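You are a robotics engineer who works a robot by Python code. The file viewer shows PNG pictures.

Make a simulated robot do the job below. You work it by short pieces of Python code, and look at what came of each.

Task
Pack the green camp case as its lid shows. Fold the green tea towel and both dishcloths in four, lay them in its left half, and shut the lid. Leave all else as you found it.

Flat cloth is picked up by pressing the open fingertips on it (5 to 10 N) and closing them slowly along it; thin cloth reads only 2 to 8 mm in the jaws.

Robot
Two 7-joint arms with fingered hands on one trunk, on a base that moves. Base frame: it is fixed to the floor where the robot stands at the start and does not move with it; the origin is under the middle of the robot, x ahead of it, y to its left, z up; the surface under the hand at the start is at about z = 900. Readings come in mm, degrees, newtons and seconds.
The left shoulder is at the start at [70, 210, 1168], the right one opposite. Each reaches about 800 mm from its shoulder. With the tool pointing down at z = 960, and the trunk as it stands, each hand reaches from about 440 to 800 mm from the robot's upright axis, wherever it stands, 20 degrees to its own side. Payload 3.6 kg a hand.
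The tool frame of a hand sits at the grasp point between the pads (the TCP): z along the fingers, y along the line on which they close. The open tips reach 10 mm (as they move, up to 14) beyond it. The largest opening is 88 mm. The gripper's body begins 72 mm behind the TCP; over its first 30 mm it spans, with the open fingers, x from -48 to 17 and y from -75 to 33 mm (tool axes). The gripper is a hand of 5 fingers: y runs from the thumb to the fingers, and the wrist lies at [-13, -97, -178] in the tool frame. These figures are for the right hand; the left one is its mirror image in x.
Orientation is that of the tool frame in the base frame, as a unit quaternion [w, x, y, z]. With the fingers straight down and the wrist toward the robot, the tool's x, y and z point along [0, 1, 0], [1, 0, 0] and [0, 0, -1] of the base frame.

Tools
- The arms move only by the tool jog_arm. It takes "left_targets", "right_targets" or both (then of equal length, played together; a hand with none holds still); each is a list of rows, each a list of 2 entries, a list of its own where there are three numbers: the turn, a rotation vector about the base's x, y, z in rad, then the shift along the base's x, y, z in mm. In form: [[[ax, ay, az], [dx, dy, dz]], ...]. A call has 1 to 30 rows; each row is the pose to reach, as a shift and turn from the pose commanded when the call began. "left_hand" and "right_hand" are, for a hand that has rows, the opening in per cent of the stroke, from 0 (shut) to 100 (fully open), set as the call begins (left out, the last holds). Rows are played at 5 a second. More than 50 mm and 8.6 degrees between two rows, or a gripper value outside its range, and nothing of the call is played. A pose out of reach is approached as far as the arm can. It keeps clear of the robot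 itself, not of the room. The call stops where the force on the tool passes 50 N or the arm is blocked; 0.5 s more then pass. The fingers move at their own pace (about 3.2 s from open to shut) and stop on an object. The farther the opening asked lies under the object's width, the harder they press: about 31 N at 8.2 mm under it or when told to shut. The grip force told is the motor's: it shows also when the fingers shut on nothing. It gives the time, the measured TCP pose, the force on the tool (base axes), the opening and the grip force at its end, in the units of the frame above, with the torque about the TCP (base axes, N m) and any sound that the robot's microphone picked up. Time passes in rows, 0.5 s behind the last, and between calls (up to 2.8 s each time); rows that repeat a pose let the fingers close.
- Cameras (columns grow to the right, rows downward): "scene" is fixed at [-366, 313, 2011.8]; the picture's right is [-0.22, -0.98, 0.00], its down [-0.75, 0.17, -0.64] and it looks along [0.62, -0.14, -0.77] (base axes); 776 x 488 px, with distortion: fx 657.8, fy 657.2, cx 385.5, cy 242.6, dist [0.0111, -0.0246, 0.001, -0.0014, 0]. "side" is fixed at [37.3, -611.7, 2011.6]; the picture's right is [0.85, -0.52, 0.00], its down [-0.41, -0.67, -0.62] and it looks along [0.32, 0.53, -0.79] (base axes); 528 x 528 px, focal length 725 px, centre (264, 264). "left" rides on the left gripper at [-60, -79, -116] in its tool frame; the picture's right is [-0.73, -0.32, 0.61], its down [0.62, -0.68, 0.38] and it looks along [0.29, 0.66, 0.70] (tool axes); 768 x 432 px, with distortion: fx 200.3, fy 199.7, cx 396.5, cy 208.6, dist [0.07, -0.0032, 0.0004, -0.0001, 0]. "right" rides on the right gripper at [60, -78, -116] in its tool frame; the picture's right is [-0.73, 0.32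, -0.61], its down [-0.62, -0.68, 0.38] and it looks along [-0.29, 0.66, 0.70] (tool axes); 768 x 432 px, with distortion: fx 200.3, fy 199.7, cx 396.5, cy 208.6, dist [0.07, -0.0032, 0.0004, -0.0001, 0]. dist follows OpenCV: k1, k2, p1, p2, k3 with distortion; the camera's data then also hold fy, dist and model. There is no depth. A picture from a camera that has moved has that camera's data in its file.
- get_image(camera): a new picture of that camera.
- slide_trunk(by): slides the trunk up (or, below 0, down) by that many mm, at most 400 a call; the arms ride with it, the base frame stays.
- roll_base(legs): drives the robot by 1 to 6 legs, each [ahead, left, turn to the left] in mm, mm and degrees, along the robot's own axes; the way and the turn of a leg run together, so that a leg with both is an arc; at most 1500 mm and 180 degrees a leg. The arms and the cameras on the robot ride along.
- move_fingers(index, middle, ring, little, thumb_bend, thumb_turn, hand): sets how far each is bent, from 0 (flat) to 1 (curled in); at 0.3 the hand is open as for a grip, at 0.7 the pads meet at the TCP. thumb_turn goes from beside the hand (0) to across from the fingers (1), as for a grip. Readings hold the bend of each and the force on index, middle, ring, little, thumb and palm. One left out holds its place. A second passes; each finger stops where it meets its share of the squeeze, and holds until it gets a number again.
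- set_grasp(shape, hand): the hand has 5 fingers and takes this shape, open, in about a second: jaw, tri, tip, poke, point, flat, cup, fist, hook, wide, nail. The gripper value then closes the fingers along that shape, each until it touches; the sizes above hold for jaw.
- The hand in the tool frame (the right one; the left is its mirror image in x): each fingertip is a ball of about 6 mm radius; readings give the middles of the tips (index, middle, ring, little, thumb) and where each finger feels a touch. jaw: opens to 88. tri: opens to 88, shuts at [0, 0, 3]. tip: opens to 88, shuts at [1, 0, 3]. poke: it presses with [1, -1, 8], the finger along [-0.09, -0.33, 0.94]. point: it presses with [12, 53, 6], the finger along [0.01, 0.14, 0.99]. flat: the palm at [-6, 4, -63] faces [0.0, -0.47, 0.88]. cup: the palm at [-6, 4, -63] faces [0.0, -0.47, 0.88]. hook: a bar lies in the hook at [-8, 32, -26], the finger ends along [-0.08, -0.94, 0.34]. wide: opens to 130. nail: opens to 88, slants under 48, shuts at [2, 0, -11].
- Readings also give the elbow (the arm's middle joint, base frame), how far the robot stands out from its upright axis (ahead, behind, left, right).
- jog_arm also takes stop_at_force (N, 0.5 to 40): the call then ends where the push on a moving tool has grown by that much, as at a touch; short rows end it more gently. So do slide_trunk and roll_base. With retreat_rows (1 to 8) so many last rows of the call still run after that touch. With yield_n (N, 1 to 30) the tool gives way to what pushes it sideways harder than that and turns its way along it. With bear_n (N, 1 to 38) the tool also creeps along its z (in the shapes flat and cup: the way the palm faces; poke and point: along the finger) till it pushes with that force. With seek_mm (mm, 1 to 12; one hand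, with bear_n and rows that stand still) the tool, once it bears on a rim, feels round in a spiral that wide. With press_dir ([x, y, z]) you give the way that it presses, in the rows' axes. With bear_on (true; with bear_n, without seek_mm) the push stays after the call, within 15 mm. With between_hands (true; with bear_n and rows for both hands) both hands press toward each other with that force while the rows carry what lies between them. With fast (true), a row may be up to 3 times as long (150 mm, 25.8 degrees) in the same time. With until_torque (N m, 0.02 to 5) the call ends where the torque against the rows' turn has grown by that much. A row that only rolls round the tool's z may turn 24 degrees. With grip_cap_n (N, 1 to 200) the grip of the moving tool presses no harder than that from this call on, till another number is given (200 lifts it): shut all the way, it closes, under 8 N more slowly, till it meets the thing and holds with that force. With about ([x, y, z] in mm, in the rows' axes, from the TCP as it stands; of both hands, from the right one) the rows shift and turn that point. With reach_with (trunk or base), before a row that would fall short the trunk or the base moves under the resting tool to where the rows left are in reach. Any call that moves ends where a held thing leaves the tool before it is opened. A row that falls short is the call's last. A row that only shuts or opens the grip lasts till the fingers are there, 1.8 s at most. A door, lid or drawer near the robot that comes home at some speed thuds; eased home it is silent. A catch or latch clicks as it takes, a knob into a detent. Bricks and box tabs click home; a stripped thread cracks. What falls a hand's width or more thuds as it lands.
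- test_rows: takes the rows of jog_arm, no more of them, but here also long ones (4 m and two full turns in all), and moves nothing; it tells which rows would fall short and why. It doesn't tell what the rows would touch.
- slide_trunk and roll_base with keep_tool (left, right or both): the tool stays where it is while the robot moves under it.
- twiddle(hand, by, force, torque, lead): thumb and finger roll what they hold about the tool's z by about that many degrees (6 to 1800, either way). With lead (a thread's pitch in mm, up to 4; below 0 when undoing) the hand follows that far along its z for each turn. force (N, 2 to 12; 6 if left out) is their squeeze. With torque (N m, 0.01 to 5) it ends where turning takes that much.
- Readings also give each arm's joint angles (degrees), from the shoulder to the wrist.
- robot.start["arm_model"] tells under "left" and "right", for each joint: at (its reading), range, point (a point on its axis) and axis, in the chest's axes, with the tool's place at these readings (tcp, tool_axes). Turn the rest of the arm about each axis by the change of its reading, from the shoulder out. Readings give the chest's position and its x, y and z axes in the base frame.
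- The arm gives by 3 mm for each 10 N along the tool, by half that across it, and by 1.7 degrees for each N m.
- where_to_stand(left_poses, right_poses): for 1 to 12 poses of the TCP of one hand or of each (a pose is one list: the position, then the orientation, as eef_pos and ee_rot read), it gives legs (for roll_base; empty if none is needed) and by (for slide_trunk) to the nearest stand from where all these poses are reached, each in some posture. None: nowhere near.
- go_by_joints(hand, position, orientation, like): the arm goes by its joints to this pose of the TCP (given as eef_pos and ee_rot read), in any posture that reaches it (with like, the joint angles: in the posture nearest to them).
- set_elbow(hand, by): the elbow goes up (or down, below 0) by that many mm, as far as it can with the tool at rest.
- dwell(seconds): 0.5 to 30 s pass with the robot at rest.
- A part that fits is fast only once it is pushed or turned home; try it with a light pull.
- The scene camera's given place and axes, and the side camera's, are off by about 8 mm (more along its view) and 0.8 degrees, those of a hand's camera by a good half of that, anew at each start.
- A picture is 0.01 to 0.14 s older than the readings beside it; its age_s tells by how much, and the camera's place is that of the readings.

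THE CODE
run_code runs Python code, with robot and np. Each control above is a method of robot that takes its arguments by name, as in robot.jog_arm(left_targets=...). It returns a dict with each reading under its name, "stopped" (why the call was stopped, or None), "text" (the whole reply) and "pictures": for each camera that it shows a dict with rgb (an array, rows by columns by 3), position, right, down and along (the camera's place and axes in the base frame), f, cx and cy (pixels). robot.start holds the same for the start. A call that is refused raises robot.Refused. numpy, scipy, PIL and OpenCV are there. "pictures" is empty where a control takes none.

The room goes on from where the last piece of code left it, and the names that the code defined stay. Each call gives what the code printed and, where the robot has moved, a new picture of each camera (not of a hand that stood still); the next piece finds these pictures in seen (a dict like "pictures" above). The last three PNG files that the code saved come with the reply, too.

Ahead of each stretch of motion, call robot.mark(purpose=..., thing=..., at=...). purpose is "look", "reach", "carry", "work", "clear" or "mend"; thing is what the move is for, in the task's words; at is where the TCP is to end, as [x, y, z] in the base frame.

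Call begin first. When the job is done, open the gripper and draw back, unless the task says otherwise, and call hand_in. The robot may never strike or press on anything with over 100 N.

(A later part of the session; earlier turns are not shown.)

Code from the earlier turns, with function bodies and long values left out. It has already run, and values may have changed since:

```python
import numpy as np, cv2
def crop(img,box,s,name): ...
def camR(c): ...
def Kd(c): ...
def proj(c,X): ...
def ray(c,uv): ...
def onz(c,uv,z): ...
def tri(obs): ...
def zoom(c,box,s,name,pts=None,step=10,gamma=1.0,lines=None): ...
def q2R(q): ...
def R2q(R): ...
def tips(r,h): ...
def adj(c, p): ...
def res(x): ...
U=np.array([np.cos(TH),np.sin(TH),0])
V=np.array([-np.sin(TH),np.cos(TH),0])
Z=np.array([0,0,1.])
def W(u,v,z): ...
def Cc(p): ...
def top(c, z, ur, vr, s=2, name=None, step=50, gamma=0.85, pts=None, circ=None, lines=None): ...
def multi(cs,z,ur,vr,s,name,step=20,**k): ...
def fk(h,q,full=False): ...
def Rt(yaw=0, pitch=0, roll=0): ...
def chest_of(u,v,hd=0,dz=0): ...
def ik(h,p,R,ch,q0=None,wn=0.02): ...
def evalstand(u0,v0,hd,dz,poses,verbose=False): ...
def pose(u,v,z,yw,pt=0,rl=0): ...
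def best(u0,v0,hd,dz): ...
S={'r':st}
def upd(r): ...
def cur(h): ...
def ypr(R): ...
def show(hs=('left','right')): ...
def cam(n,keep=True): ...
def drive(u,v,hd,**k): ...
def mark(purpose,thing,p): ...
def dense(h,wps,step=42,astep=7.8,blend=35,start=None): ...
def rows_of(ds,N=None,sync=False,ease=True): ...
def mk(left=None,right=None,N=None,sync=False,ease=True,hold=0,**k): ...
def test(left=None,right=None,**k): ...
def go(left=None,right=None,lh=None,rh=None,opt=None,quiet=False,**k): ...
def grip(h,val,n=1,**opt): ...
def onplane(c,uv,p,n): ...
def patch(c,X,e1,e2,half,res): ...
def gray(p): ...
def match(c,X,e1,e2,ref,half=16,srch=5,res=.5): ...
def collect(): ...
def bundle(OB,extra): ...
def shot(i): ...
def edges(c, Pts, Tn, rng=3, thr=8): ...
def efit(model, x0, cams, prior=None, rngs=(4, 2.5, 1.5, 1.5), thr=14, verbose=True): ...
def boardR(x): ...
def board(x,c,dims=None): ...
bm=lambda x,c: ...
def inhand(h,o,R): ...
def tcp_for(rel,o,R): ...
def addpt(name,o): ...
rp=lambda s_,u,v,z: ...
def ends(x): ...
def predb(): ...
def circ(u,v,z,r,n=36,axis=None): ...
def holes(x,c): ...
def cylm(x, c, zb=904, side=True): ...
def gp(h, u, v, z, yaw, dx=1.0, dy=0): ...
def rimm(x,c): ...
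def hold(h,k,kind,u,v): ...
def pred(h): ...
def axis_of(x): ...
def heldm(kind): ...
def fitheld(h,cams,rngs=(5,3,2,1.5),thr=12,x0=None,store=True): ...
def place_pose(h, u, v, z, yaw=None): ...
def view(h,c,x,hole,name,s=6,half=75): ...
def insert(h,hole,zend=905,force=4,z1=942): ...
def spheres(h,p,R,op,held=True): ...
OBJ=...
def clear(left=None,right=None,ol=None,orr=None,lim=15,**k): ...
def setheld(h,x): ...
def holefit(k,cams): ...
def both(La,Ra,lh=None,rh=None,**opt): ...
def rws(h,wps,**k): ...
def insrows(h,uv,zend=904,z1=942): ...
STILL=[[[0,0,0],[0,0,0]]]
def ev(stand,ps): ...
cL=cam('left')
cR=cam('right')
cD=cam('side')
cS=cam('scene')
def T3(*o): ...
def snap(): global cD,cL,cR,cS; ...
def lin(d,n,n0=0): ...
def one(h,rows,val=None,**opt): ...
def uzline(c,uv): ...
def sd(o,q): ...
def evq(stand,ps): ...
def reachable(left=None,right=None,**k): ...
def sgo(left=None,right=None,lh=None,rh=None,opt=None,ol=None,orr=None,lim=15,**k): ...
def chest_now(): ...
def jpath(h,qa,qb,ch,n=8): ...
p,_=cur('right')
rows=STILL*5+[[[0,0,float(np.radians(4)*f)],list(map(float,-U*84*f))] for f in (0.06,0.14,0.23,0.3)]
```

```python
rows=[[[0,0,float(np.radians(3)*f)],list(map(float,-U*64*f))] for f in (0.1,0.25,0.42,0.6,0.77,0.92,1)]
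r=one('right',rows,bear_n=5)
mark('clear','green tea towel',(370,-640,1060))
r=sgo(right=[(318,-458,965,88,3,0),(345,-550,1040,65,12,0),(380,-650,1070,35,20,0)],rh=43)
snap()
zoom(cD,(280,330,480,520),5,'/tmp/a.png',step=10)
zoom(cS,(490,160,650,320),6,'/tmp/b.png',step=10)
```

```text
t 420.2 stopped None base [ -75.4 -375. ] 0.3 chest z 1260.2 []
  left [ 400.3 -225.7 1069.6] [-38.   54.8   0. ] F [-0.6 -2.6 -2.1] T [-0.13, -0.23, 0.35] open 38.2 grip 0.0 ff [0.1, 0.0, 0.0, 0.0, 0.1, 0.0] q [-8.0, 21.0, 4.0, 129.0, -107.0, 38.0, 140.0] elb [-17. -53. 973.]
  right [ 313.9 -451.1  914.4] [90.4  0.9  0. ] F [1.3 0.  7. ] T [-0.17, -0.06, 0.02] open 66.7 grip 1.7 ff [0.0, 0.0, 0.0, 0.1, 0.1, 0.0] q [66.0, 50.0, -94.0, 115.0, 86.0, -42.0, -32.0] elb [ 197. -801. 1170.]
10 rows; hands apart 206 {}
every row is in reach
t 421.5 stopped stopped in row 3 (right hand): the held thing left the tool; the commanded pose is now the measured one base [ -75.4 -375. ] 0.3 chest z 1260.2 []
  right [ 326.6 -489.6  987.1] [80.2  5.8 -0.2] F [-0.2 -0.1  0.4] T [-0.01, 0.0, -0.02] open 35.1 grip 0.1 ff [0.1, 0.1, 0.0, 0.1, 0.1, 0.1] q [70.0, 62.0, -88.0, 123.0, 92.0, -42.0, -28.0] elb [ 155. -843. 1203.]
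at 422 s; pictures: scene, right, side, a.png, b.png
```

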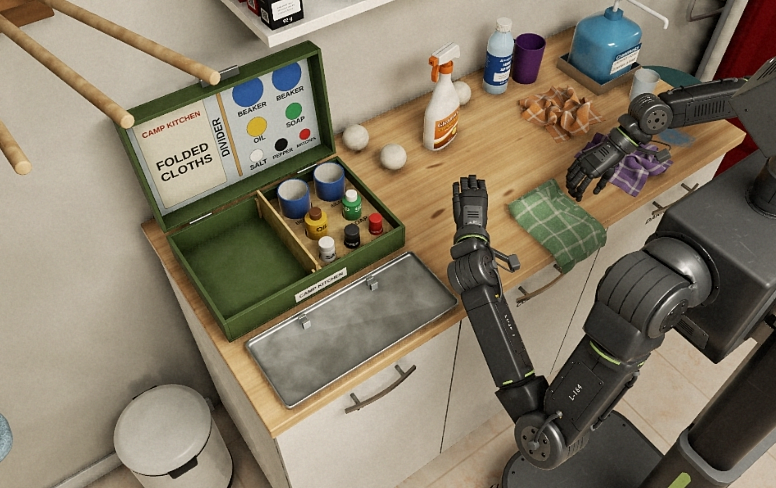

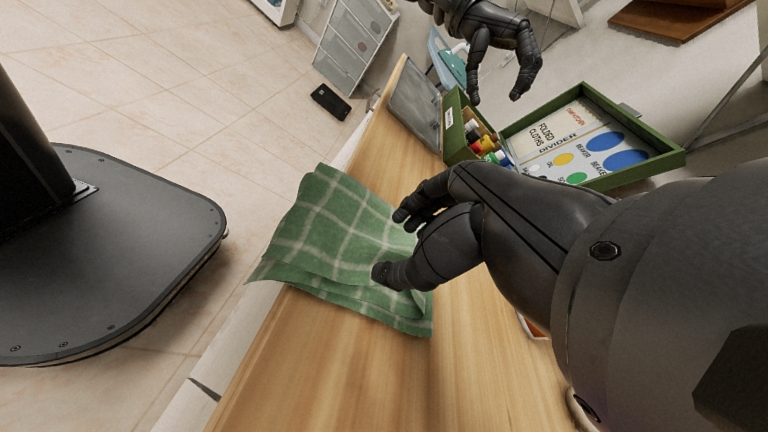

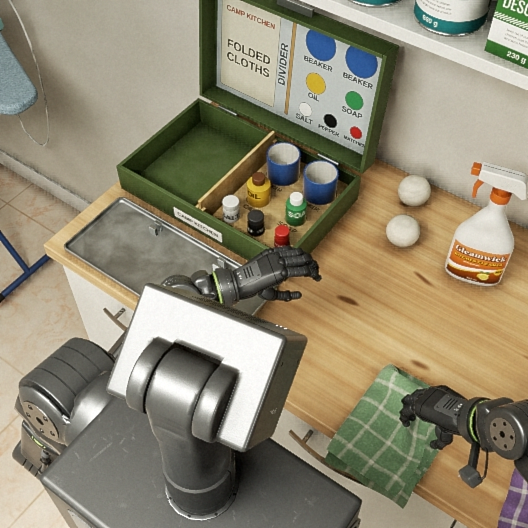

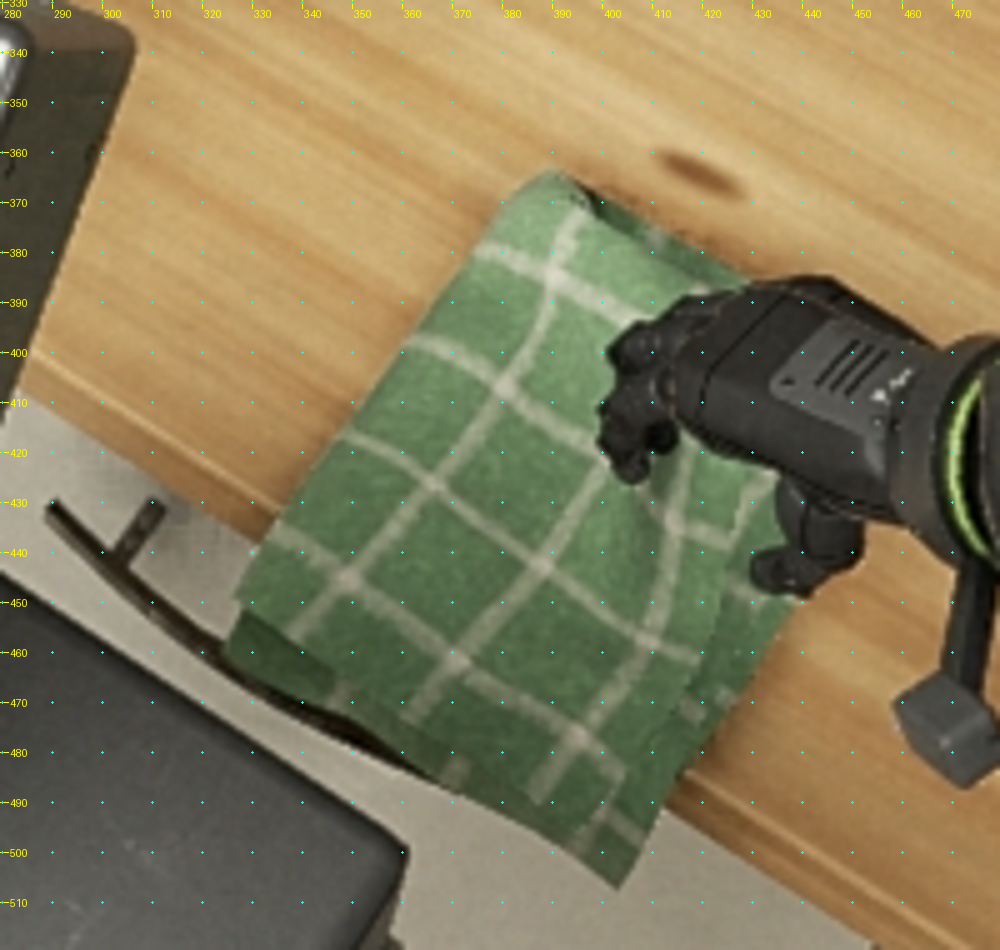

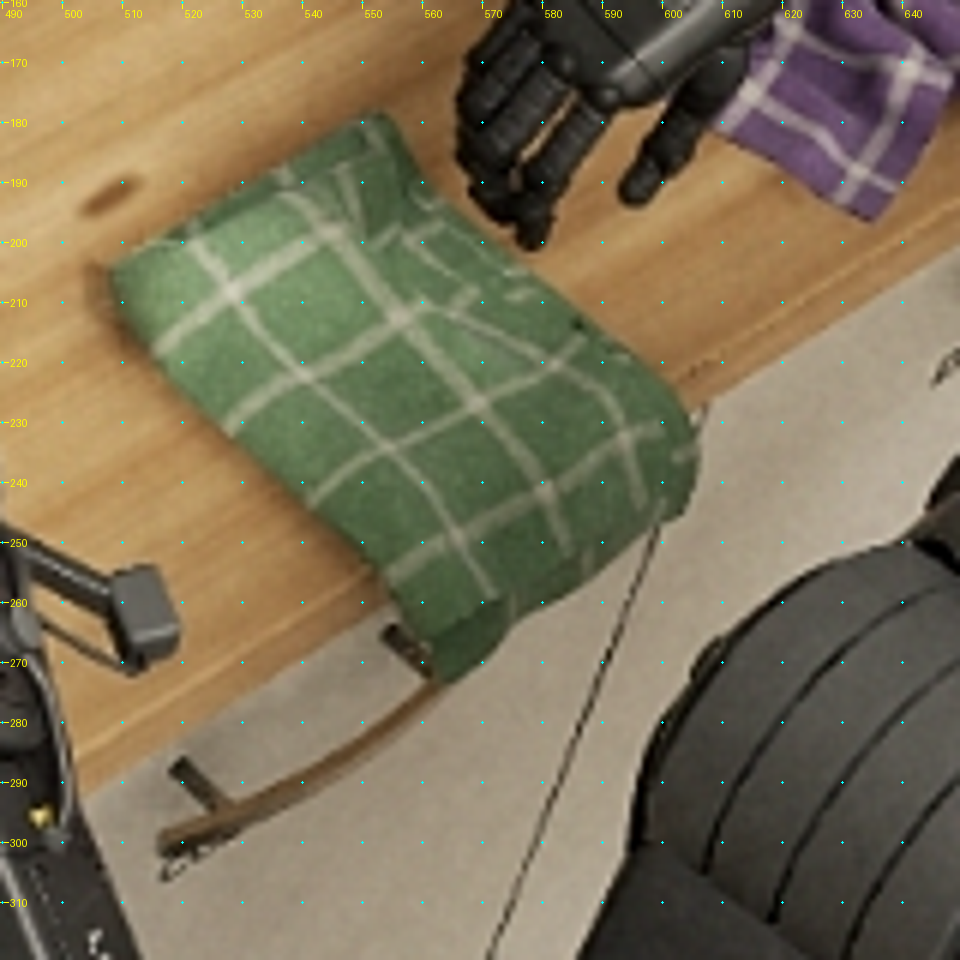

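```python
for n,a,b in [('L3 near-left',(324.5,460),(564,273.5)),('L4 hem l1(left)',(338,457),(571.5,259)),('L4 hem mid',(362,473),(584.5,252)),('L4 hem right',(387.5,489),(596.5,244)),
 ('L3 hem mid',(369,487),(587,256)),('h mid',(371,462),(581,241.5)),('h left',(349.5,445),(566,249)),('h right',(395.5,477),(594,232)),('h2 mid',(388,443),(569.5,227)),
 ('handle end',(289.5,431),(516.5,300)),('handle post base',(311,431),(519,287)),('handle post tip',(303.5,442),(527,295)),('far-left',(390,364),(508,204))]:
    print(n,end=' '); T3((cD,a),(cS,b))
print(S['r']['stands out'])
```

```text
L3 near-left [ 247.9 -375.7  873.4] [0.0, 0.0]
L4 hem l1(left) [ 253.6 -395.6  902.7] [0.2, 0.2]
L4 hem mid [ 255.8 -439.4  893.9] [0.3, 0.3]
L4 hem right [ 260.3 -484.5  885.1] [0.4, 0.3]
L3 hem mid [ 255.2 -457.1  865.8] [0.5, 0.4]
h mid [ 274.2 -443.4  908.3] [0.1, 0.1]
h left [ 277.9 -401.   909.4] [0.3, 0.2]
h right [ 276.4 -486.8  907.6] [0.3, 0.2]
h2 mid [ 316.  -449.7  912.4] [0.0, 0.0]
handle end [ 283.2 -284.4  807.5] [0.2, 0.1]
handle post base [ 307.  -314.7  804.5] [0.3, 0.3]
handle post tip [ 281.8 -315.2  803.2] [0.0, 0.0]
far-left [ 441.5 -381.3  918.5] [0.3, 0.2]
[510.0, 270.0, 380.0, 530.0]
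at 422 s; pictures: none, as the robot has not moved
```

```python
q0=np.array(S['r']['left_joint angles'],float)
for st in [(-200,-375,0,20),(-240,-375,0,20),(-240,-375,0,-40),(-240,-450,0,20),(-280,-375,0,20),(-280,-450,0,-20),(-240,-375,0,90)]:
  for y in (-10,-25):
    out=[]; q=q0
    for tg in [(230,-440,896,y,88,0),(271,-452,896,y,88,0),(262,-452,935,y,88,0),(330,-452,1040,y,60,0),(400,-452,1130,y,30,0)]:
        q,e,m,el=ik('left',W(*tg[:3]),Rt(*tg[3:]),chest_of(*st),q0=q); out.append(f"{'X%d'%e if e>1 else int(m)}{np.round(q[[2,4,5,6]]).astype(int).tolist()}")
    print(st,y,' '.join(out))
```

```text
(-200, -375, 0, 20) -10 13[-66, -124, -68, 122] 13[-66, -121, -68, 124] 17[-66, -117, -64, 116] 24[-52, -52, -55, 55] X21[-67, 17, -81, 63]
(-200, -375, 0, 20) -25 26[-41, 17, 47, -22] 28[-49, 32, 50, -29] 31[-52, 41, 45, -39] 28[-43, -29, -37, 40] 22[-87, 35, -59, 71]
(-240, -375, 0, 20) -10 13[-65, -121, -67, 124] 13[-66, -118, -68, 128] 17[-65, -114, -63, 120] 26[-53, -49, -54, 60] 16[-98, 36, -65, 84]
(-240, -375, 0, 20) -25 25[-40, 19, 47, -21] 26[-50, 35, 51, -27] 30[-52, 44, 46, -36] 27[-41, -27, -34, 41] 24[-78, 34, -57, 58]
(-240, -375, 0, -40) -10 19[-64, -114, -61, 113] 19[-64, -112, -61, 117] 23[-63, -107, -57, 108] 22[-49, -40, -59, 50] 18[-100, 47, -62, 82]
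(-240, -375, 0, -40) -25 22[-74, -109, -58, 125] 22[-74, -107, -58, 129] 27[-72, -103, -54, 121] 31[-56, -23, -50, 59] 26[-84, 46, -55, 59]
(-240, -450, 0, 20) -10 15[-62, -120, -66, 128] 15[-63, -117, -66, 130] 19[-62, -113, -61, 123] 29[-44, -41, -48, 55] 17[-96, 35, -63, 81]
(-240, -450, 0, 20) -25 28[-27, 5, 44, -3] 31[-36, 19, 46, -12] 35[-38, 28, 40, -19] 29[-27, -3, -29, 16] 24[-71, 37, -56, 50]
(-280, -375, 0, 20) -10 13[-65, -118, -67, 128] 12[-66, -116, -68, 133] 17[-65, -112, -64, 124] 26[-54, -46, -52, 66] 18[-87, 32, -63, 72]
(-280, -375, 0, 20) -25 24[-41, 22, 48, -19] 24[-51, 37, 53, -24] 29[-53, 46, 47, -33] 25[-40, -25, -29, 41] 27[-70, 35, -53, 47]
(-280, -450, 0, -20) -10 19[-61, -113, -61, 124] 19[-63, -110, -61, 127] 24[-60, -106, -57, 119] 30[-44, -33, -50, 53] 20[-89, 40, -60, 69]
(-280, -450, 0, -20) -25 27[-25, 3, 36, 0] 30[-33, 20, 39, -11] 33[-35, 30, 32, -20] 31[-29, -1, -33, 20] 27[-68, 45, -54, 40]
(-240, -375, 0, 90) -10 4[-64, -128, -77, 138] 2[-65, -125, -78, 143] 9[-66, -122, -72, 133] 27[-55, -61, -49, 74] 8[-67, 9, -73, 61]
(-240, -375, 0, 90) -25 18[-43, 19, 62, -16] 15[-48, 26, 66, -16] 24[-50, 32, 57, -24] 17[-31, -23, -16, 22] 22[-64, 20, -58, 48]
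at 422 s; pictures: none, as the robot has not moved
```

```python
mark('clear','green tea towel',(390,-660,1110))
r=sgo(right=[(350,-570,1060,60,14,0),(390,-660,1110,30,22,0)])
mark('reach','green tea towel',(222,-448,896))
drive(-240,-375,0); upd(robot.slide_trunk(by=-110)); show()
L=[(205,-350,925,-22,76,0),(215,-446,897,-12,88,0)]
clear(L,None,ol=70)
```

```text
9 rows; hands apart 229 {}
every row is in reach
t 424.1 stopped None base [ -75.4 -375. ] 0.3 chest z 1260.2 []
  right [ 389.3 -660.6 1110.1] [30.2 22.   0.1] F [-1.   0.2  0.2] T [-0.01, -0.06, -0.12] open 36.3 grip 0.0 ff [0.1, 0.0, 0.0, 0.1, 0.1, 0.1] q [72.0, 94.0, -77.0, 129.0, 78.0, -27.0, 12.0] elb [   5. -894. 1265.]
t 428.2 stopped None base [-241.7 -370.8] -0.8 chest z 1150.4 []
  left [ 233.3 -231.1  960.8] [-38.9  54.8   0.1] F [-0.1 -2.6 -1.3] T [-0.05, -0.15, 0.29] open 38.2 grip 0.0 ff [0.0, 0.1, 0.0, 0.1, 0.0, 0.0] q [-8.0, 21.0, 4.0, 129.0, -107.0, 38.0, 140.0] elb [-180.  -53.  863.]
  right [ 217.2 -665.1 1000.7] [29.5 22.  -0. ] F [-1.4  0.5  0.7] T [-0.05, -0.04, -0.16] open 36.3 grip 0.0 ff [0.1, 0.1, 0.1, 0.1, 0.0, 0.0] q [72.0, 94.0, -77.0, 129.0, 78.0, -27.0, 11.0] elb [-169. -894. 1155.]
8 rows; hands apart 194 {}
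every row is in reach
at 428 s; pictures: scene, right, left, side
```

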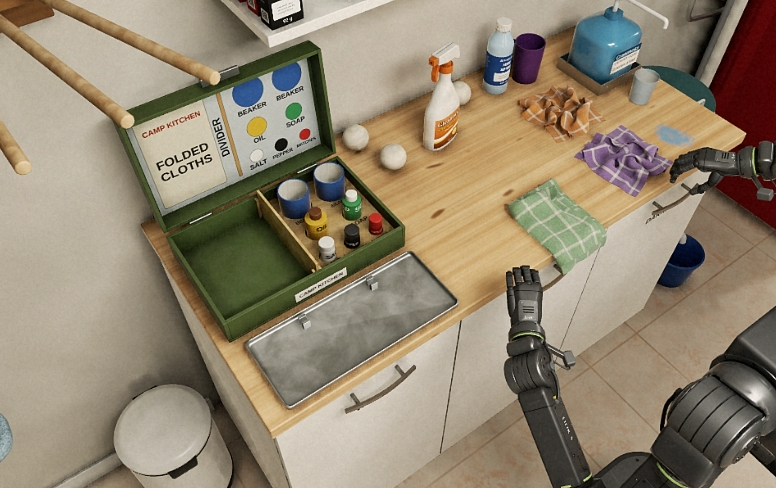

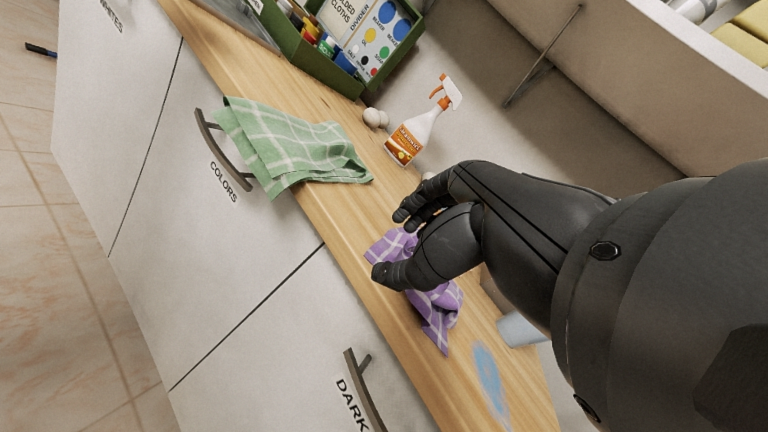

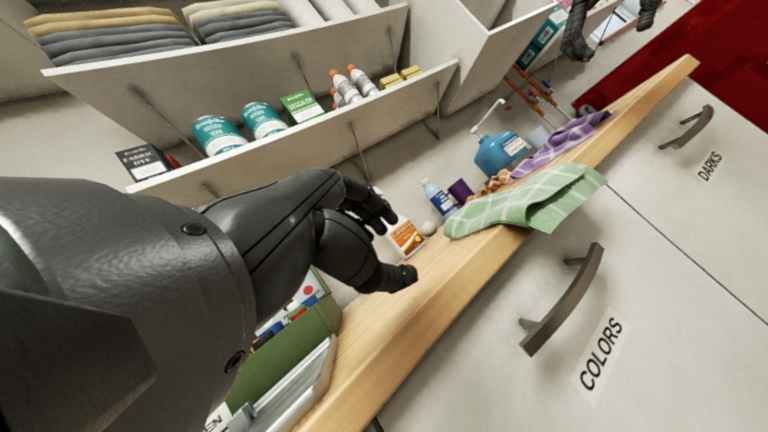

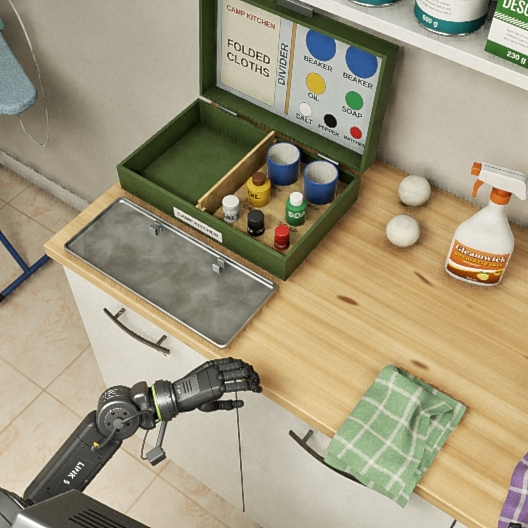

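```python
r=sgo(left=L,lh=80,ol=70)
snap()
print(np.round(Cc(tips(S['r'],'left')),1).tolist())
zoom(cR,(190,80,400,230),5,'/tmp/a.png',step=20)
zoom(cL,(300,100,620,340),4,'/tmp/b.png',step=20)
```

```text
8 rows; hands apart 194 {}
every row is in reach
t 431.1 stopped None base [-241.7 -370.8] -0.8 chest z 1150.0 []
  left [ 215.1 -444.4  896.1] [-15.8  87.9   3.7] F [-1.3 -3.2 -4.6] T [-0.36, -0.47, 0.5] open 69.4 grip 0.1 ff [0.0, 0.1, 0.0, 0.0, 0.0, 0.0] q [3.0, 5.0, -54.0, 90.0, -131.0, -54.0, 124.0] elb [-134. -160.  844.]
[[218.4, -450.2, 936.9], [221.2, -436.3, 937.2], [221.1, -423.1, 937.0], [212.4, -407.7, 936.3], [215.9, -444.3, 854.4]]
at 431 s; pictures: scene, left, side, a.png, b.png
```

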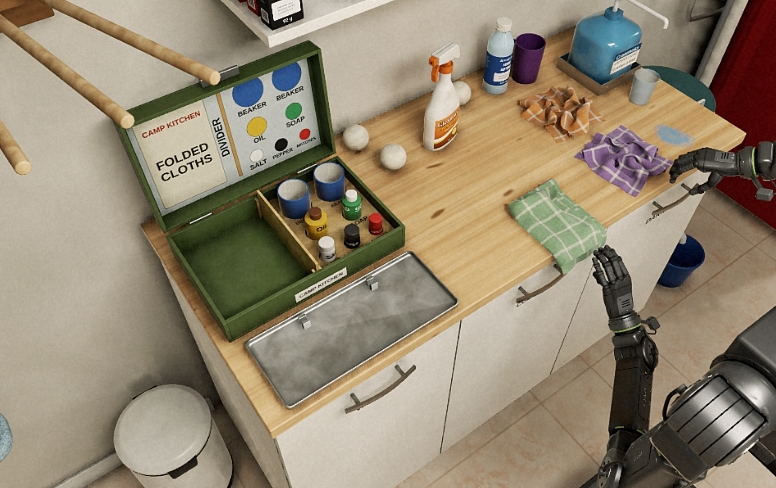

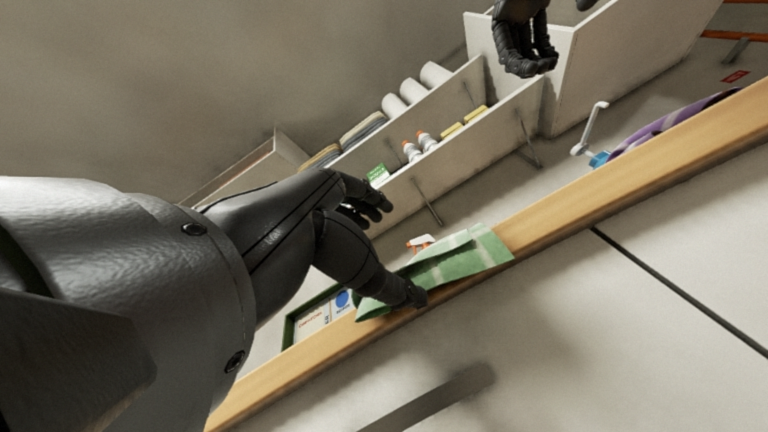

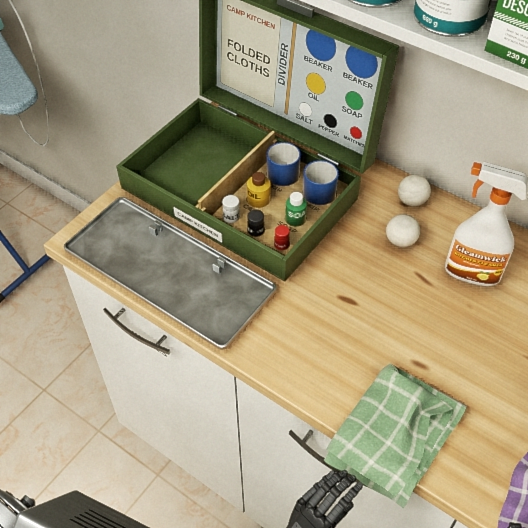

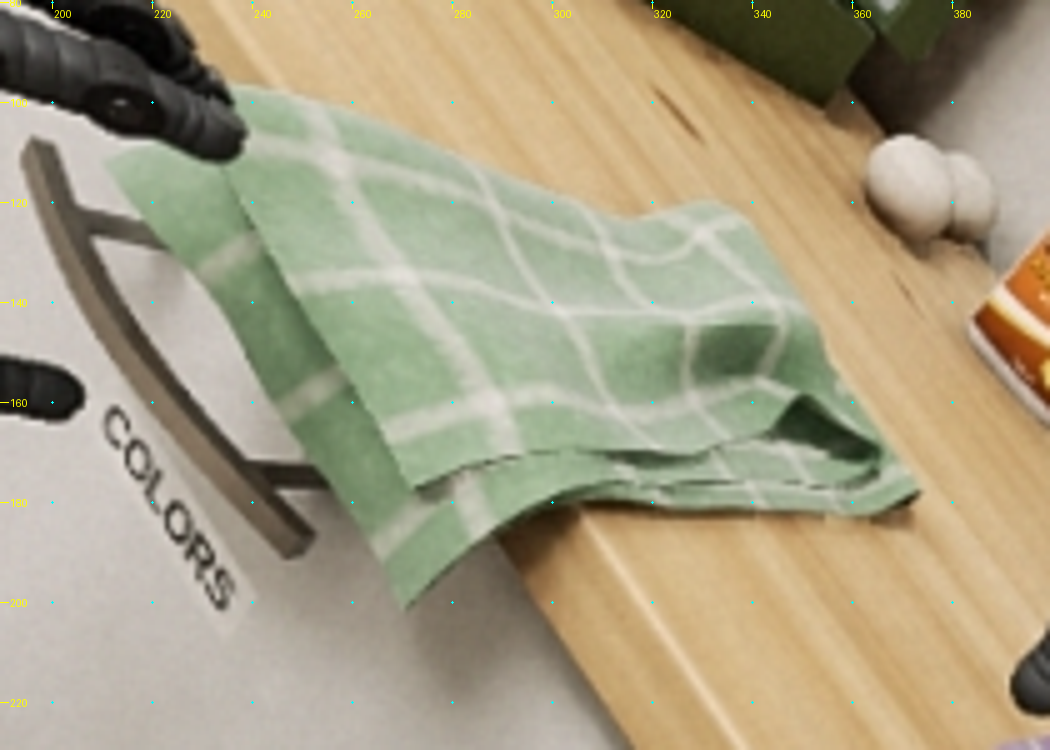

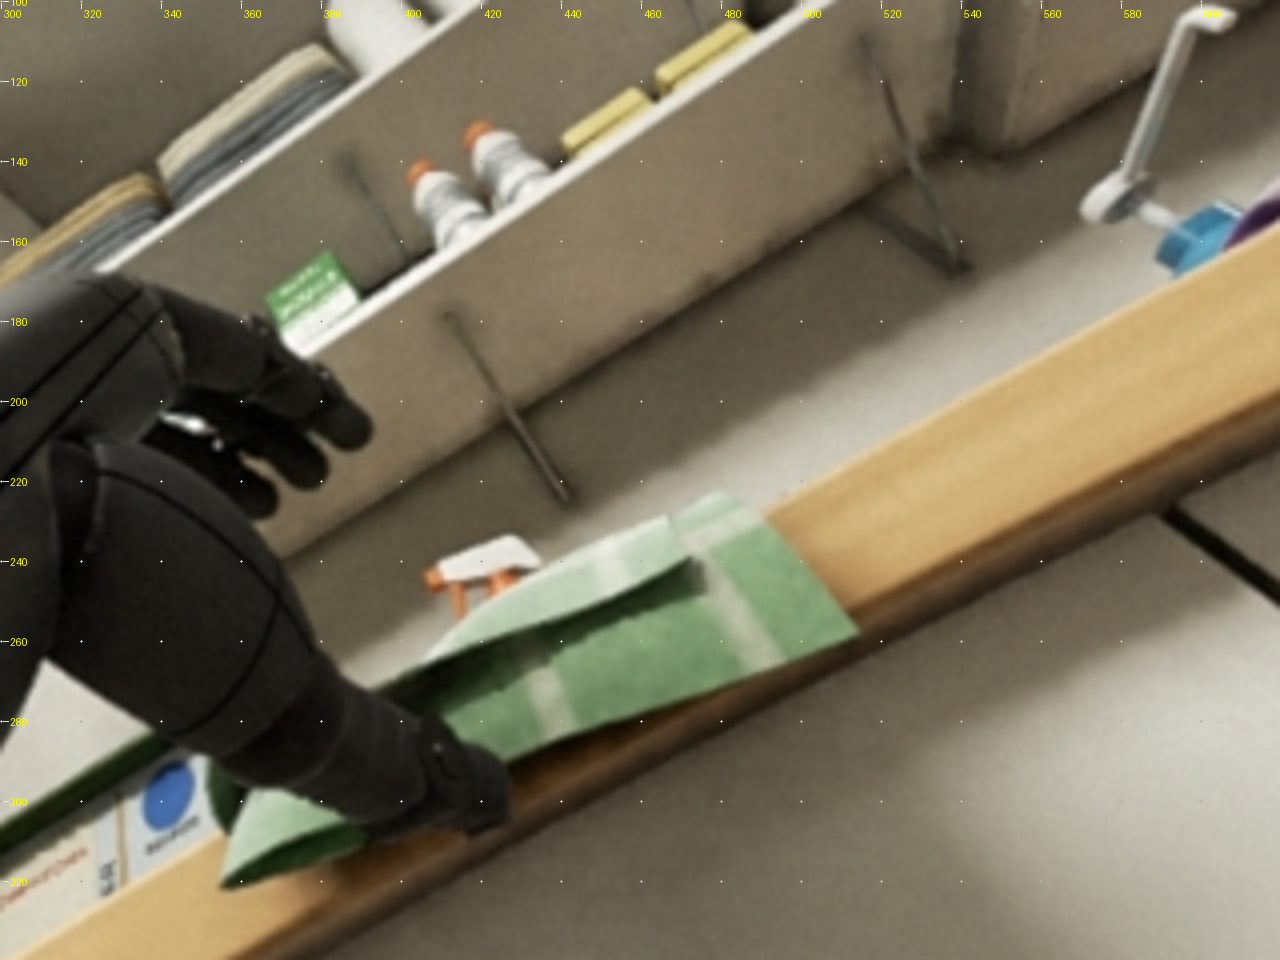

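```python
for n,a,b in [('L3 right corner',(271,201),(513,257.5)),('L3 hem l(right)',(266,191),(492,267)),('L3 hem l(mid)',(248,163),(440,284)),('L4 corner',(272.5,177),(473,239)),('L3 left',(211,113),(355,321))]:
    print(n,end=' '); T3((cR,a),(cL,b))
for name,lst in [('top edge',[(cR,(320,222)),(cL,(560,193))]),('bottom edge',[(cR,(310,220)),(cL,(560,229))])]:
    A=[];b=[]
    for c,uv in lst:
        p,d=uzline(c,uv); n=np.array([-d[1],d[0]]); A.append(n); b.append(n@p)
    print(name,np.linalg.solve(np.array(A),np.array(b)))
```

```text
L3 right corner [ 261.5 -516.7  857.4] [0.5, 1.1]
L3 hem l(right) [ 262.7 -499.9  858.5] [0.9, 1.6]
L3 hem l(mid) [ 257.9 -456.4  865. ] [1.0, 1.5]
L4 corner [ 259.2 -500.1  885.5] [0.1, 0.1]
L3 left [ 248.7 -376.3  871.2] [1.5, 1.6]
top edge [278.1 890.6]
bottom edge [288.9 867.2]
at 431 s; pictures: none, as the robot has not moved
```

```python
mark('reach','green tea towel',(275,-448,938))
L=[(276,-448,893,-12,88,0,{'step':20}),(274,-448,906,-12,88,0),(264,-448,922,-12,88,0),(260,-448,934,-12,88,0),(275,-448,938,-12,88,0)]
r=sgo(left=L,step=8,blend=4)
snap()
print(np.round(Cc(tips(S['r'],'left')),1).tolist())
zoom(cR,(190,60,400,230),5,'/tmp/a.png',step=20)
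zoom(cL,(300,140,620,380),4,'/tmp/b.png',step=20)
```

```text
12 rows; hands apart 183 {}
every row is in reach
t 434.0 stopped None base [-241.7 -370.8] -0.8 chest z 1149.9 []
  left [ 275.5 -448.2  937.3] [-15.8  87.9   3.7] F [-1.6 -3.6 -4.5] T [-0.38, -0.45, 0.54] open 69.4 grip 0.1 ff [0.0, 0.0, 0.0, 0.0, 0.0, 0.1] q [11.0, 2.0, -49.0, 89.0, -127.0, -46.0, 122.0] elb [ -94. -176.  852.]
[[278.8, -454.0, 978.1], [281.6, -440.1, 978.4], [281.4, -426.9, 978.2], [272.8, -411.5, 977.5], [276.3, -448.1, 895.6]]
at 434 s; pictures: scene, left, side, a.png, b.png
```

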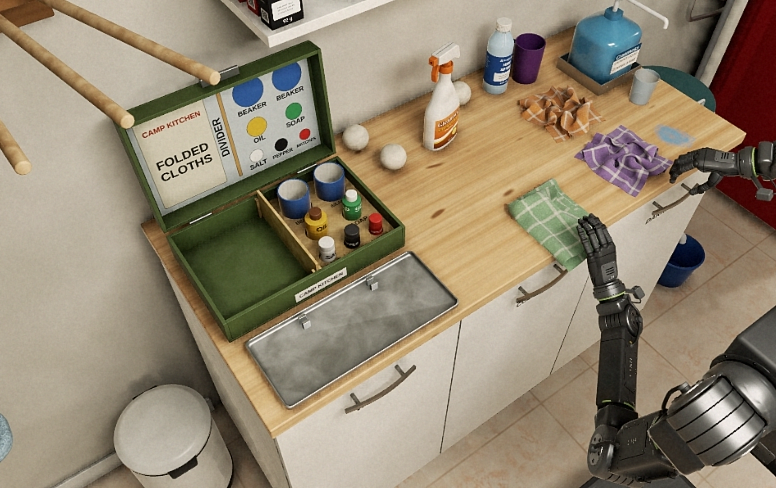

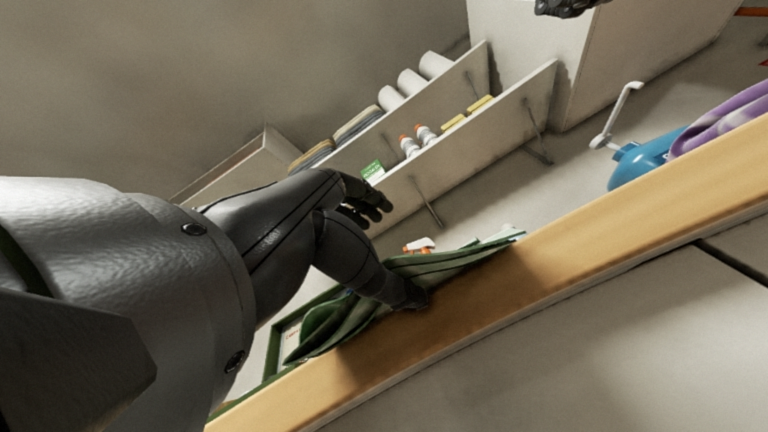

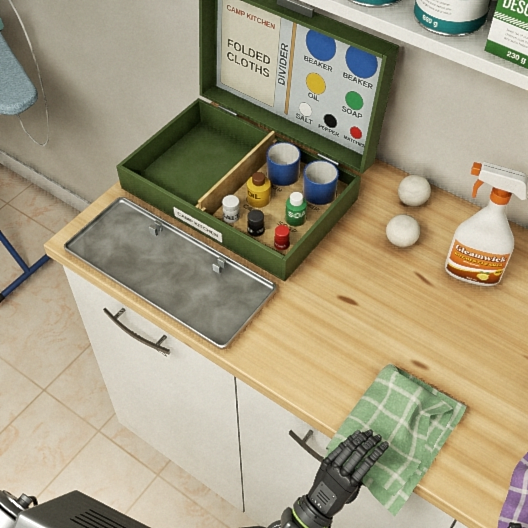

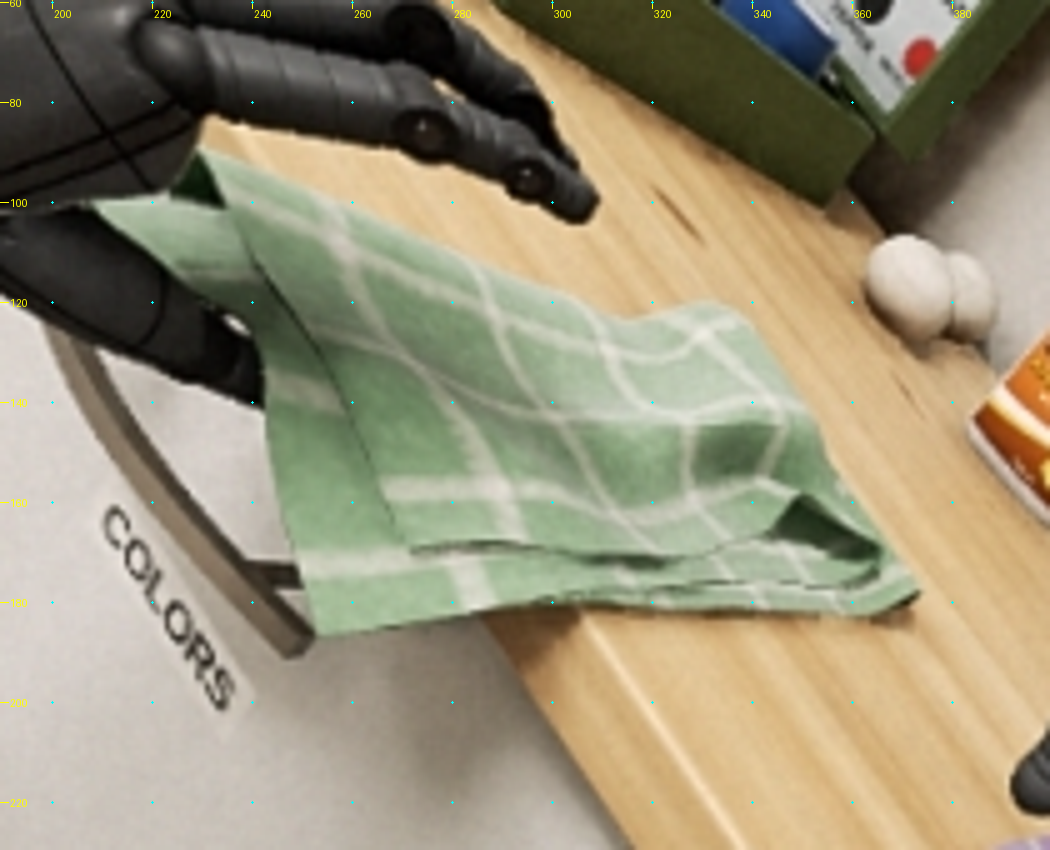

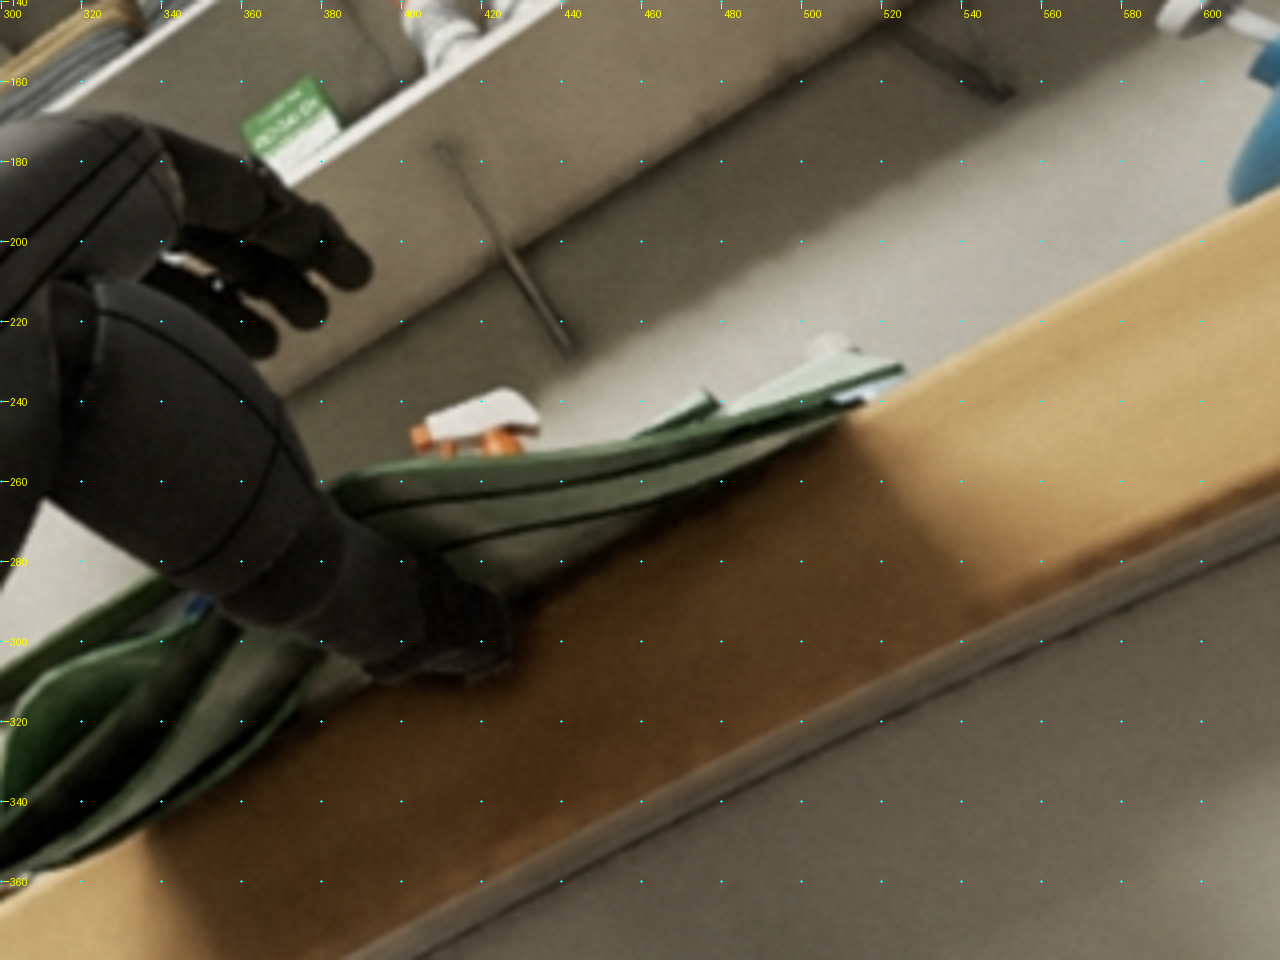

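```python
mark('work','green tea towel',(276,-448,914))
rows=lin((1,0,-24),12)
rows=[[[0,0,0],list(map(float,(U*1-Z*24)*f))] for f in np.linspace(0.03,1,13)]+[[[0,0,0],list(map(float,U*1-Z*24))]]*2
r=one('left',rows,val=0,grip_cap_n=20)
snap()
print(np.round(Cc(tips(S['r'],'left')),1).tolist())
zoom(cR,(190,60,400,230),5,'/tmp/a.png',step=20)
L=[(295,-448,960,-12,78,0),(350,-448,1060,-14,50,0),(400,-448,1140,-22,22,0)]
clear(L,None,step=25)
```

```text
t 439.9 stopped None base [-241.7 -370.8] -0.8 chest z 1149.9 []
  left [ 276.3 -448.   914. ] [-15.8  87.9   3.7] F [-1.8 -3.5 -3.7] T [-0.32, -0.38, 0.52] open 0.0 grip 20.0 ff [0.0, 0.1, 0.1, 0.0, 0.0, 0.1] q [12.0, 2.0, -51.0, 84.0, -128.0, -50.0, 126.0] elb [ -89. -175.  853.]
  right [ 217.5 -665.1  999.9] [29.5 22.  -0. ] F [-0.8 -0.   0. ] T [0.01, -0.07, -0.08] open 36.3 grip 0.1 ff [0.1, 0.0, 0.0, 0.0, 0.1, 0.0] q [72.0, 94.0, -77.0, 129.0, 78.0, -27.0, 12.0] elb [-169. -893. 1154.]
[[279.8, -454.0, 917.4], [282.8, -441.1, 916.7], [281.3, -424.7, 913.2], [274.4, -410.1, 914.9], [280.1, -449.1, 903.2]]
12 rows; hands apart 156 {}
every row is in reach
at 440 s; pictures: scene, left, side, a.png
```

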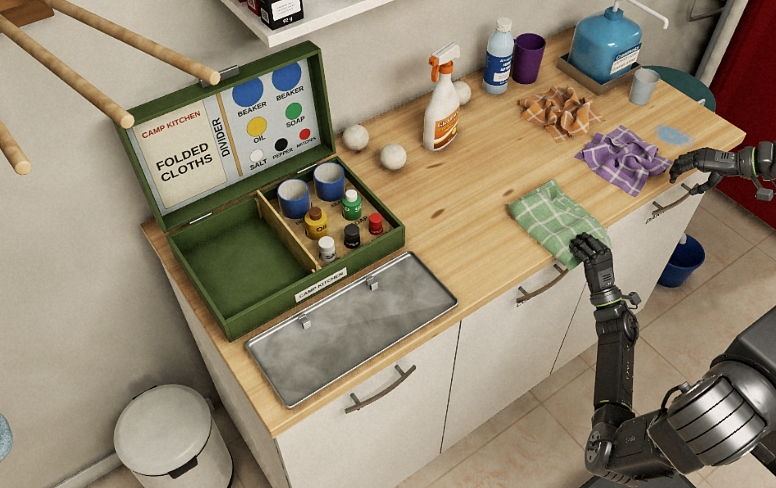

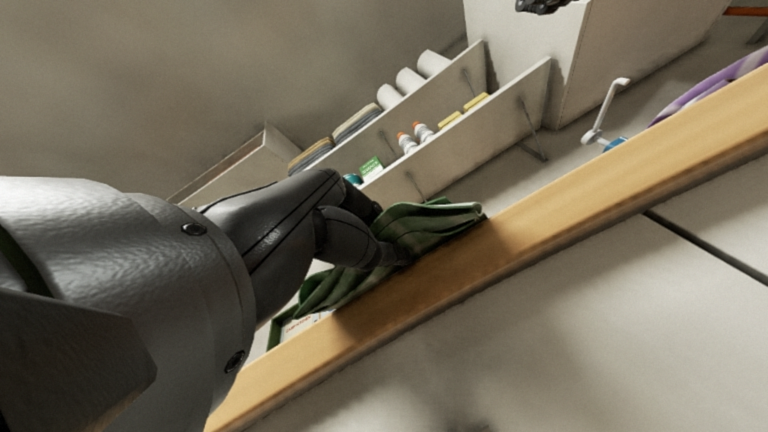

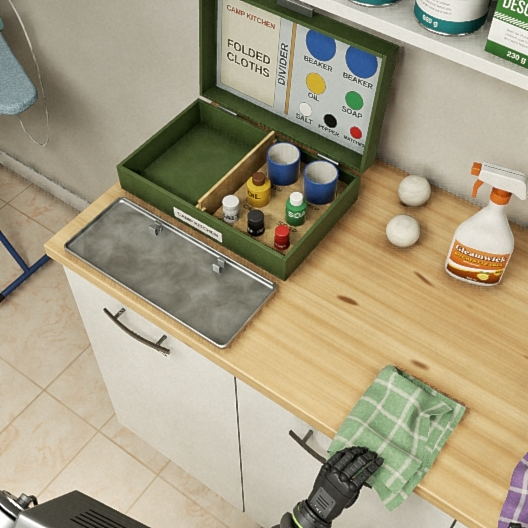

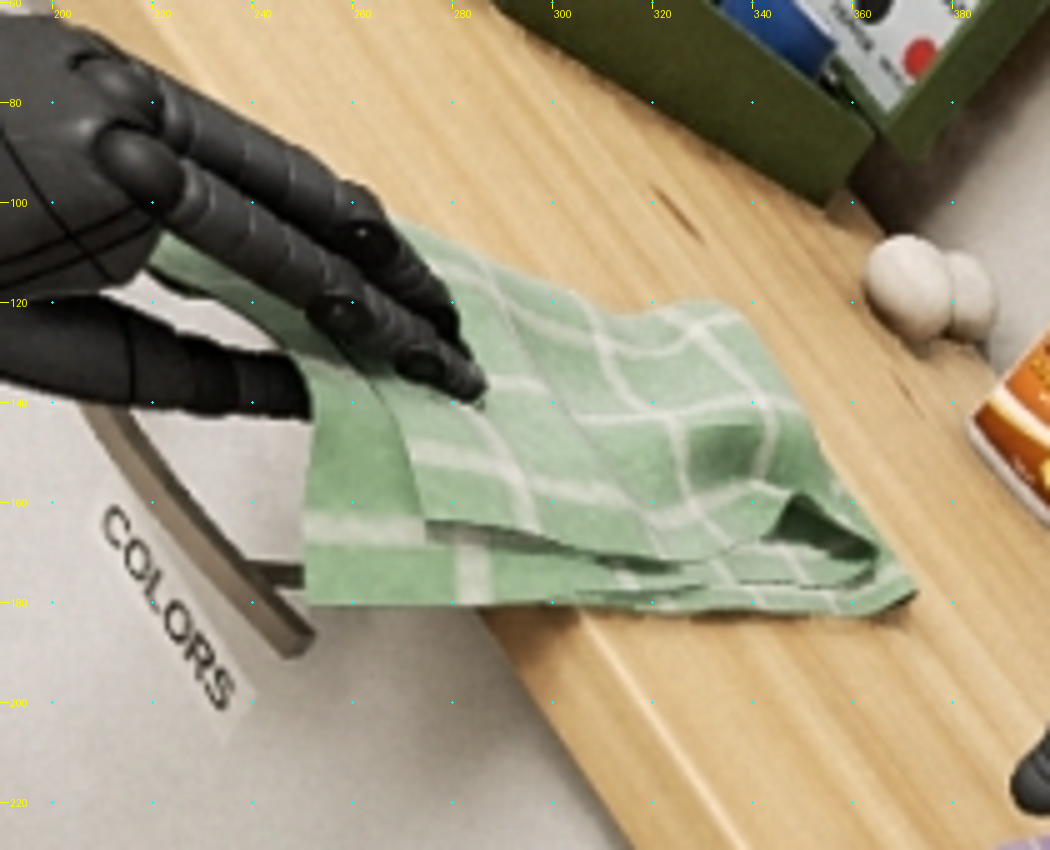

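```python
print({k:v for k,v in OBJ.items()})
mark('carry','green tea towel',(350,-280,1120))
L=[(288,-448,955,0,72,-12),(335,-446,1030,0,45,-12),(385,-430,1105,-4,24,-12),(360,-280,1122,-10,14,-12)]
clear(L,None,step=28)
```

```text
{'div': ('box', (499, 745), (77, 84), 986), 'wF': ('box', (491, 499), (-129, 289), 967), 'wB': ('box', (747, 756), (-129, 289), 967), 'wR': ('box', (491, 756), (-129, -120), 967), 'wL': ('box', (491, 756), (281, 289), 967), 'lidR': ('box', (762, 830), (-129, -120), 1235), 'lidL': ('box', (762, 830), (281, 289), 1235), 'lid': ('box', (806, 850), (-129, 289), 1235), 'oil': ('cyl', (609, 19), 22.4, 983), 'oilcap': ('cyl', (609, 19), 12.6, 1002), 'spray': ('cyl', (728, -410), 52, 1150), 'ball2': ('cyl', (711, -255), 30, 962), 'ball1': ('cyl', (817, -221), 30, 962), 'bkL': ('cyl', (695.6, 19), 33, 993), 'soap': ('cyl', (608.6, -71), 19.5, 983), 'soapcap': ('cyl', (608.6, -71), 12, 1003), 'salt': ('cyl', (539.9, 36), 15.5, 981), 'pep': ('cyl', (539.8, -25.3), 15.5, 981), 'bkR': ('cyl', (695.5, -70.2), 33, 993), 'match': ('cyl', (539.6, -86), 13.7, 977), 'shelf': ('over', 610, 1403, 1650)}
16 rows; hands apart 152 {}
every row is in reach
at 440 s; pictures: scene, side
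```

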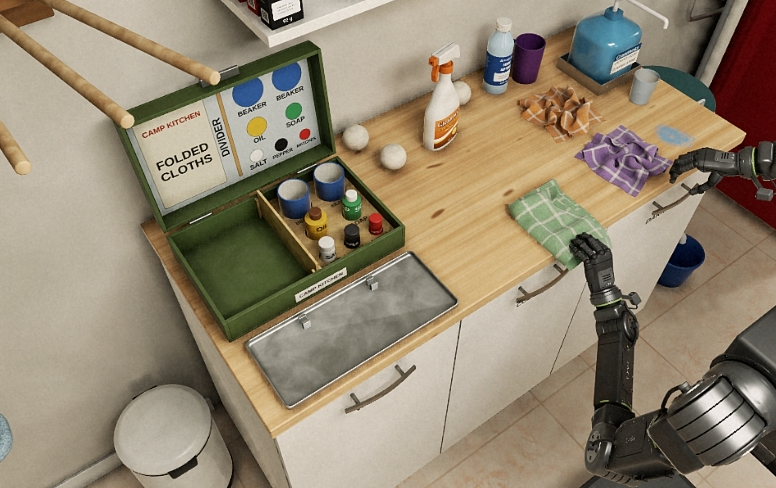

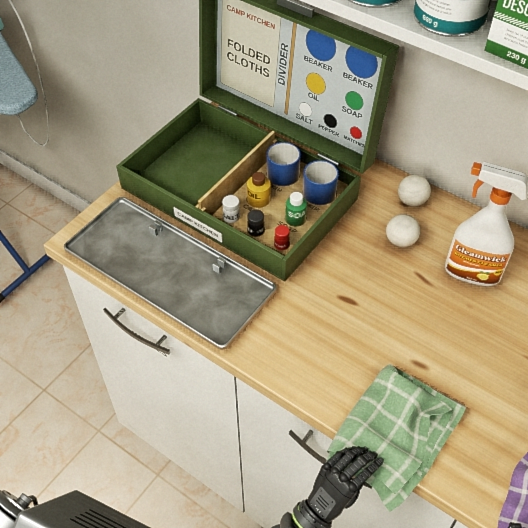

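```python
r=go(left=L,step=28)
snap()
zoom(cD,(200,220,420,450),4,'/tmp/a.png',step=20)
zoom(cS,(430,130,620,300),5,'/tmp/b.png',step=20)
```

```text
t 444.6 stopped None base [-241.7 -370.8] -0.8 chest z 1151.2 []
  left [ 359.9 -280.  1121.6] [ -9.9  14.1 -11.8] F [-0.3 -2.2 -0.4] T [0.21, -0.07, 0.19] open 0.0 grip 20.2 ff [0.0, 0.0, 0.1, 0.1, 0.0, 0.1] q [88.0, 42.0, -66.0, 103.0, 60.0, -71.0, 54.0] elb [  80.   17. 1154.]
at 445 s; pictures: scene, left, side, a.png, b.png
```

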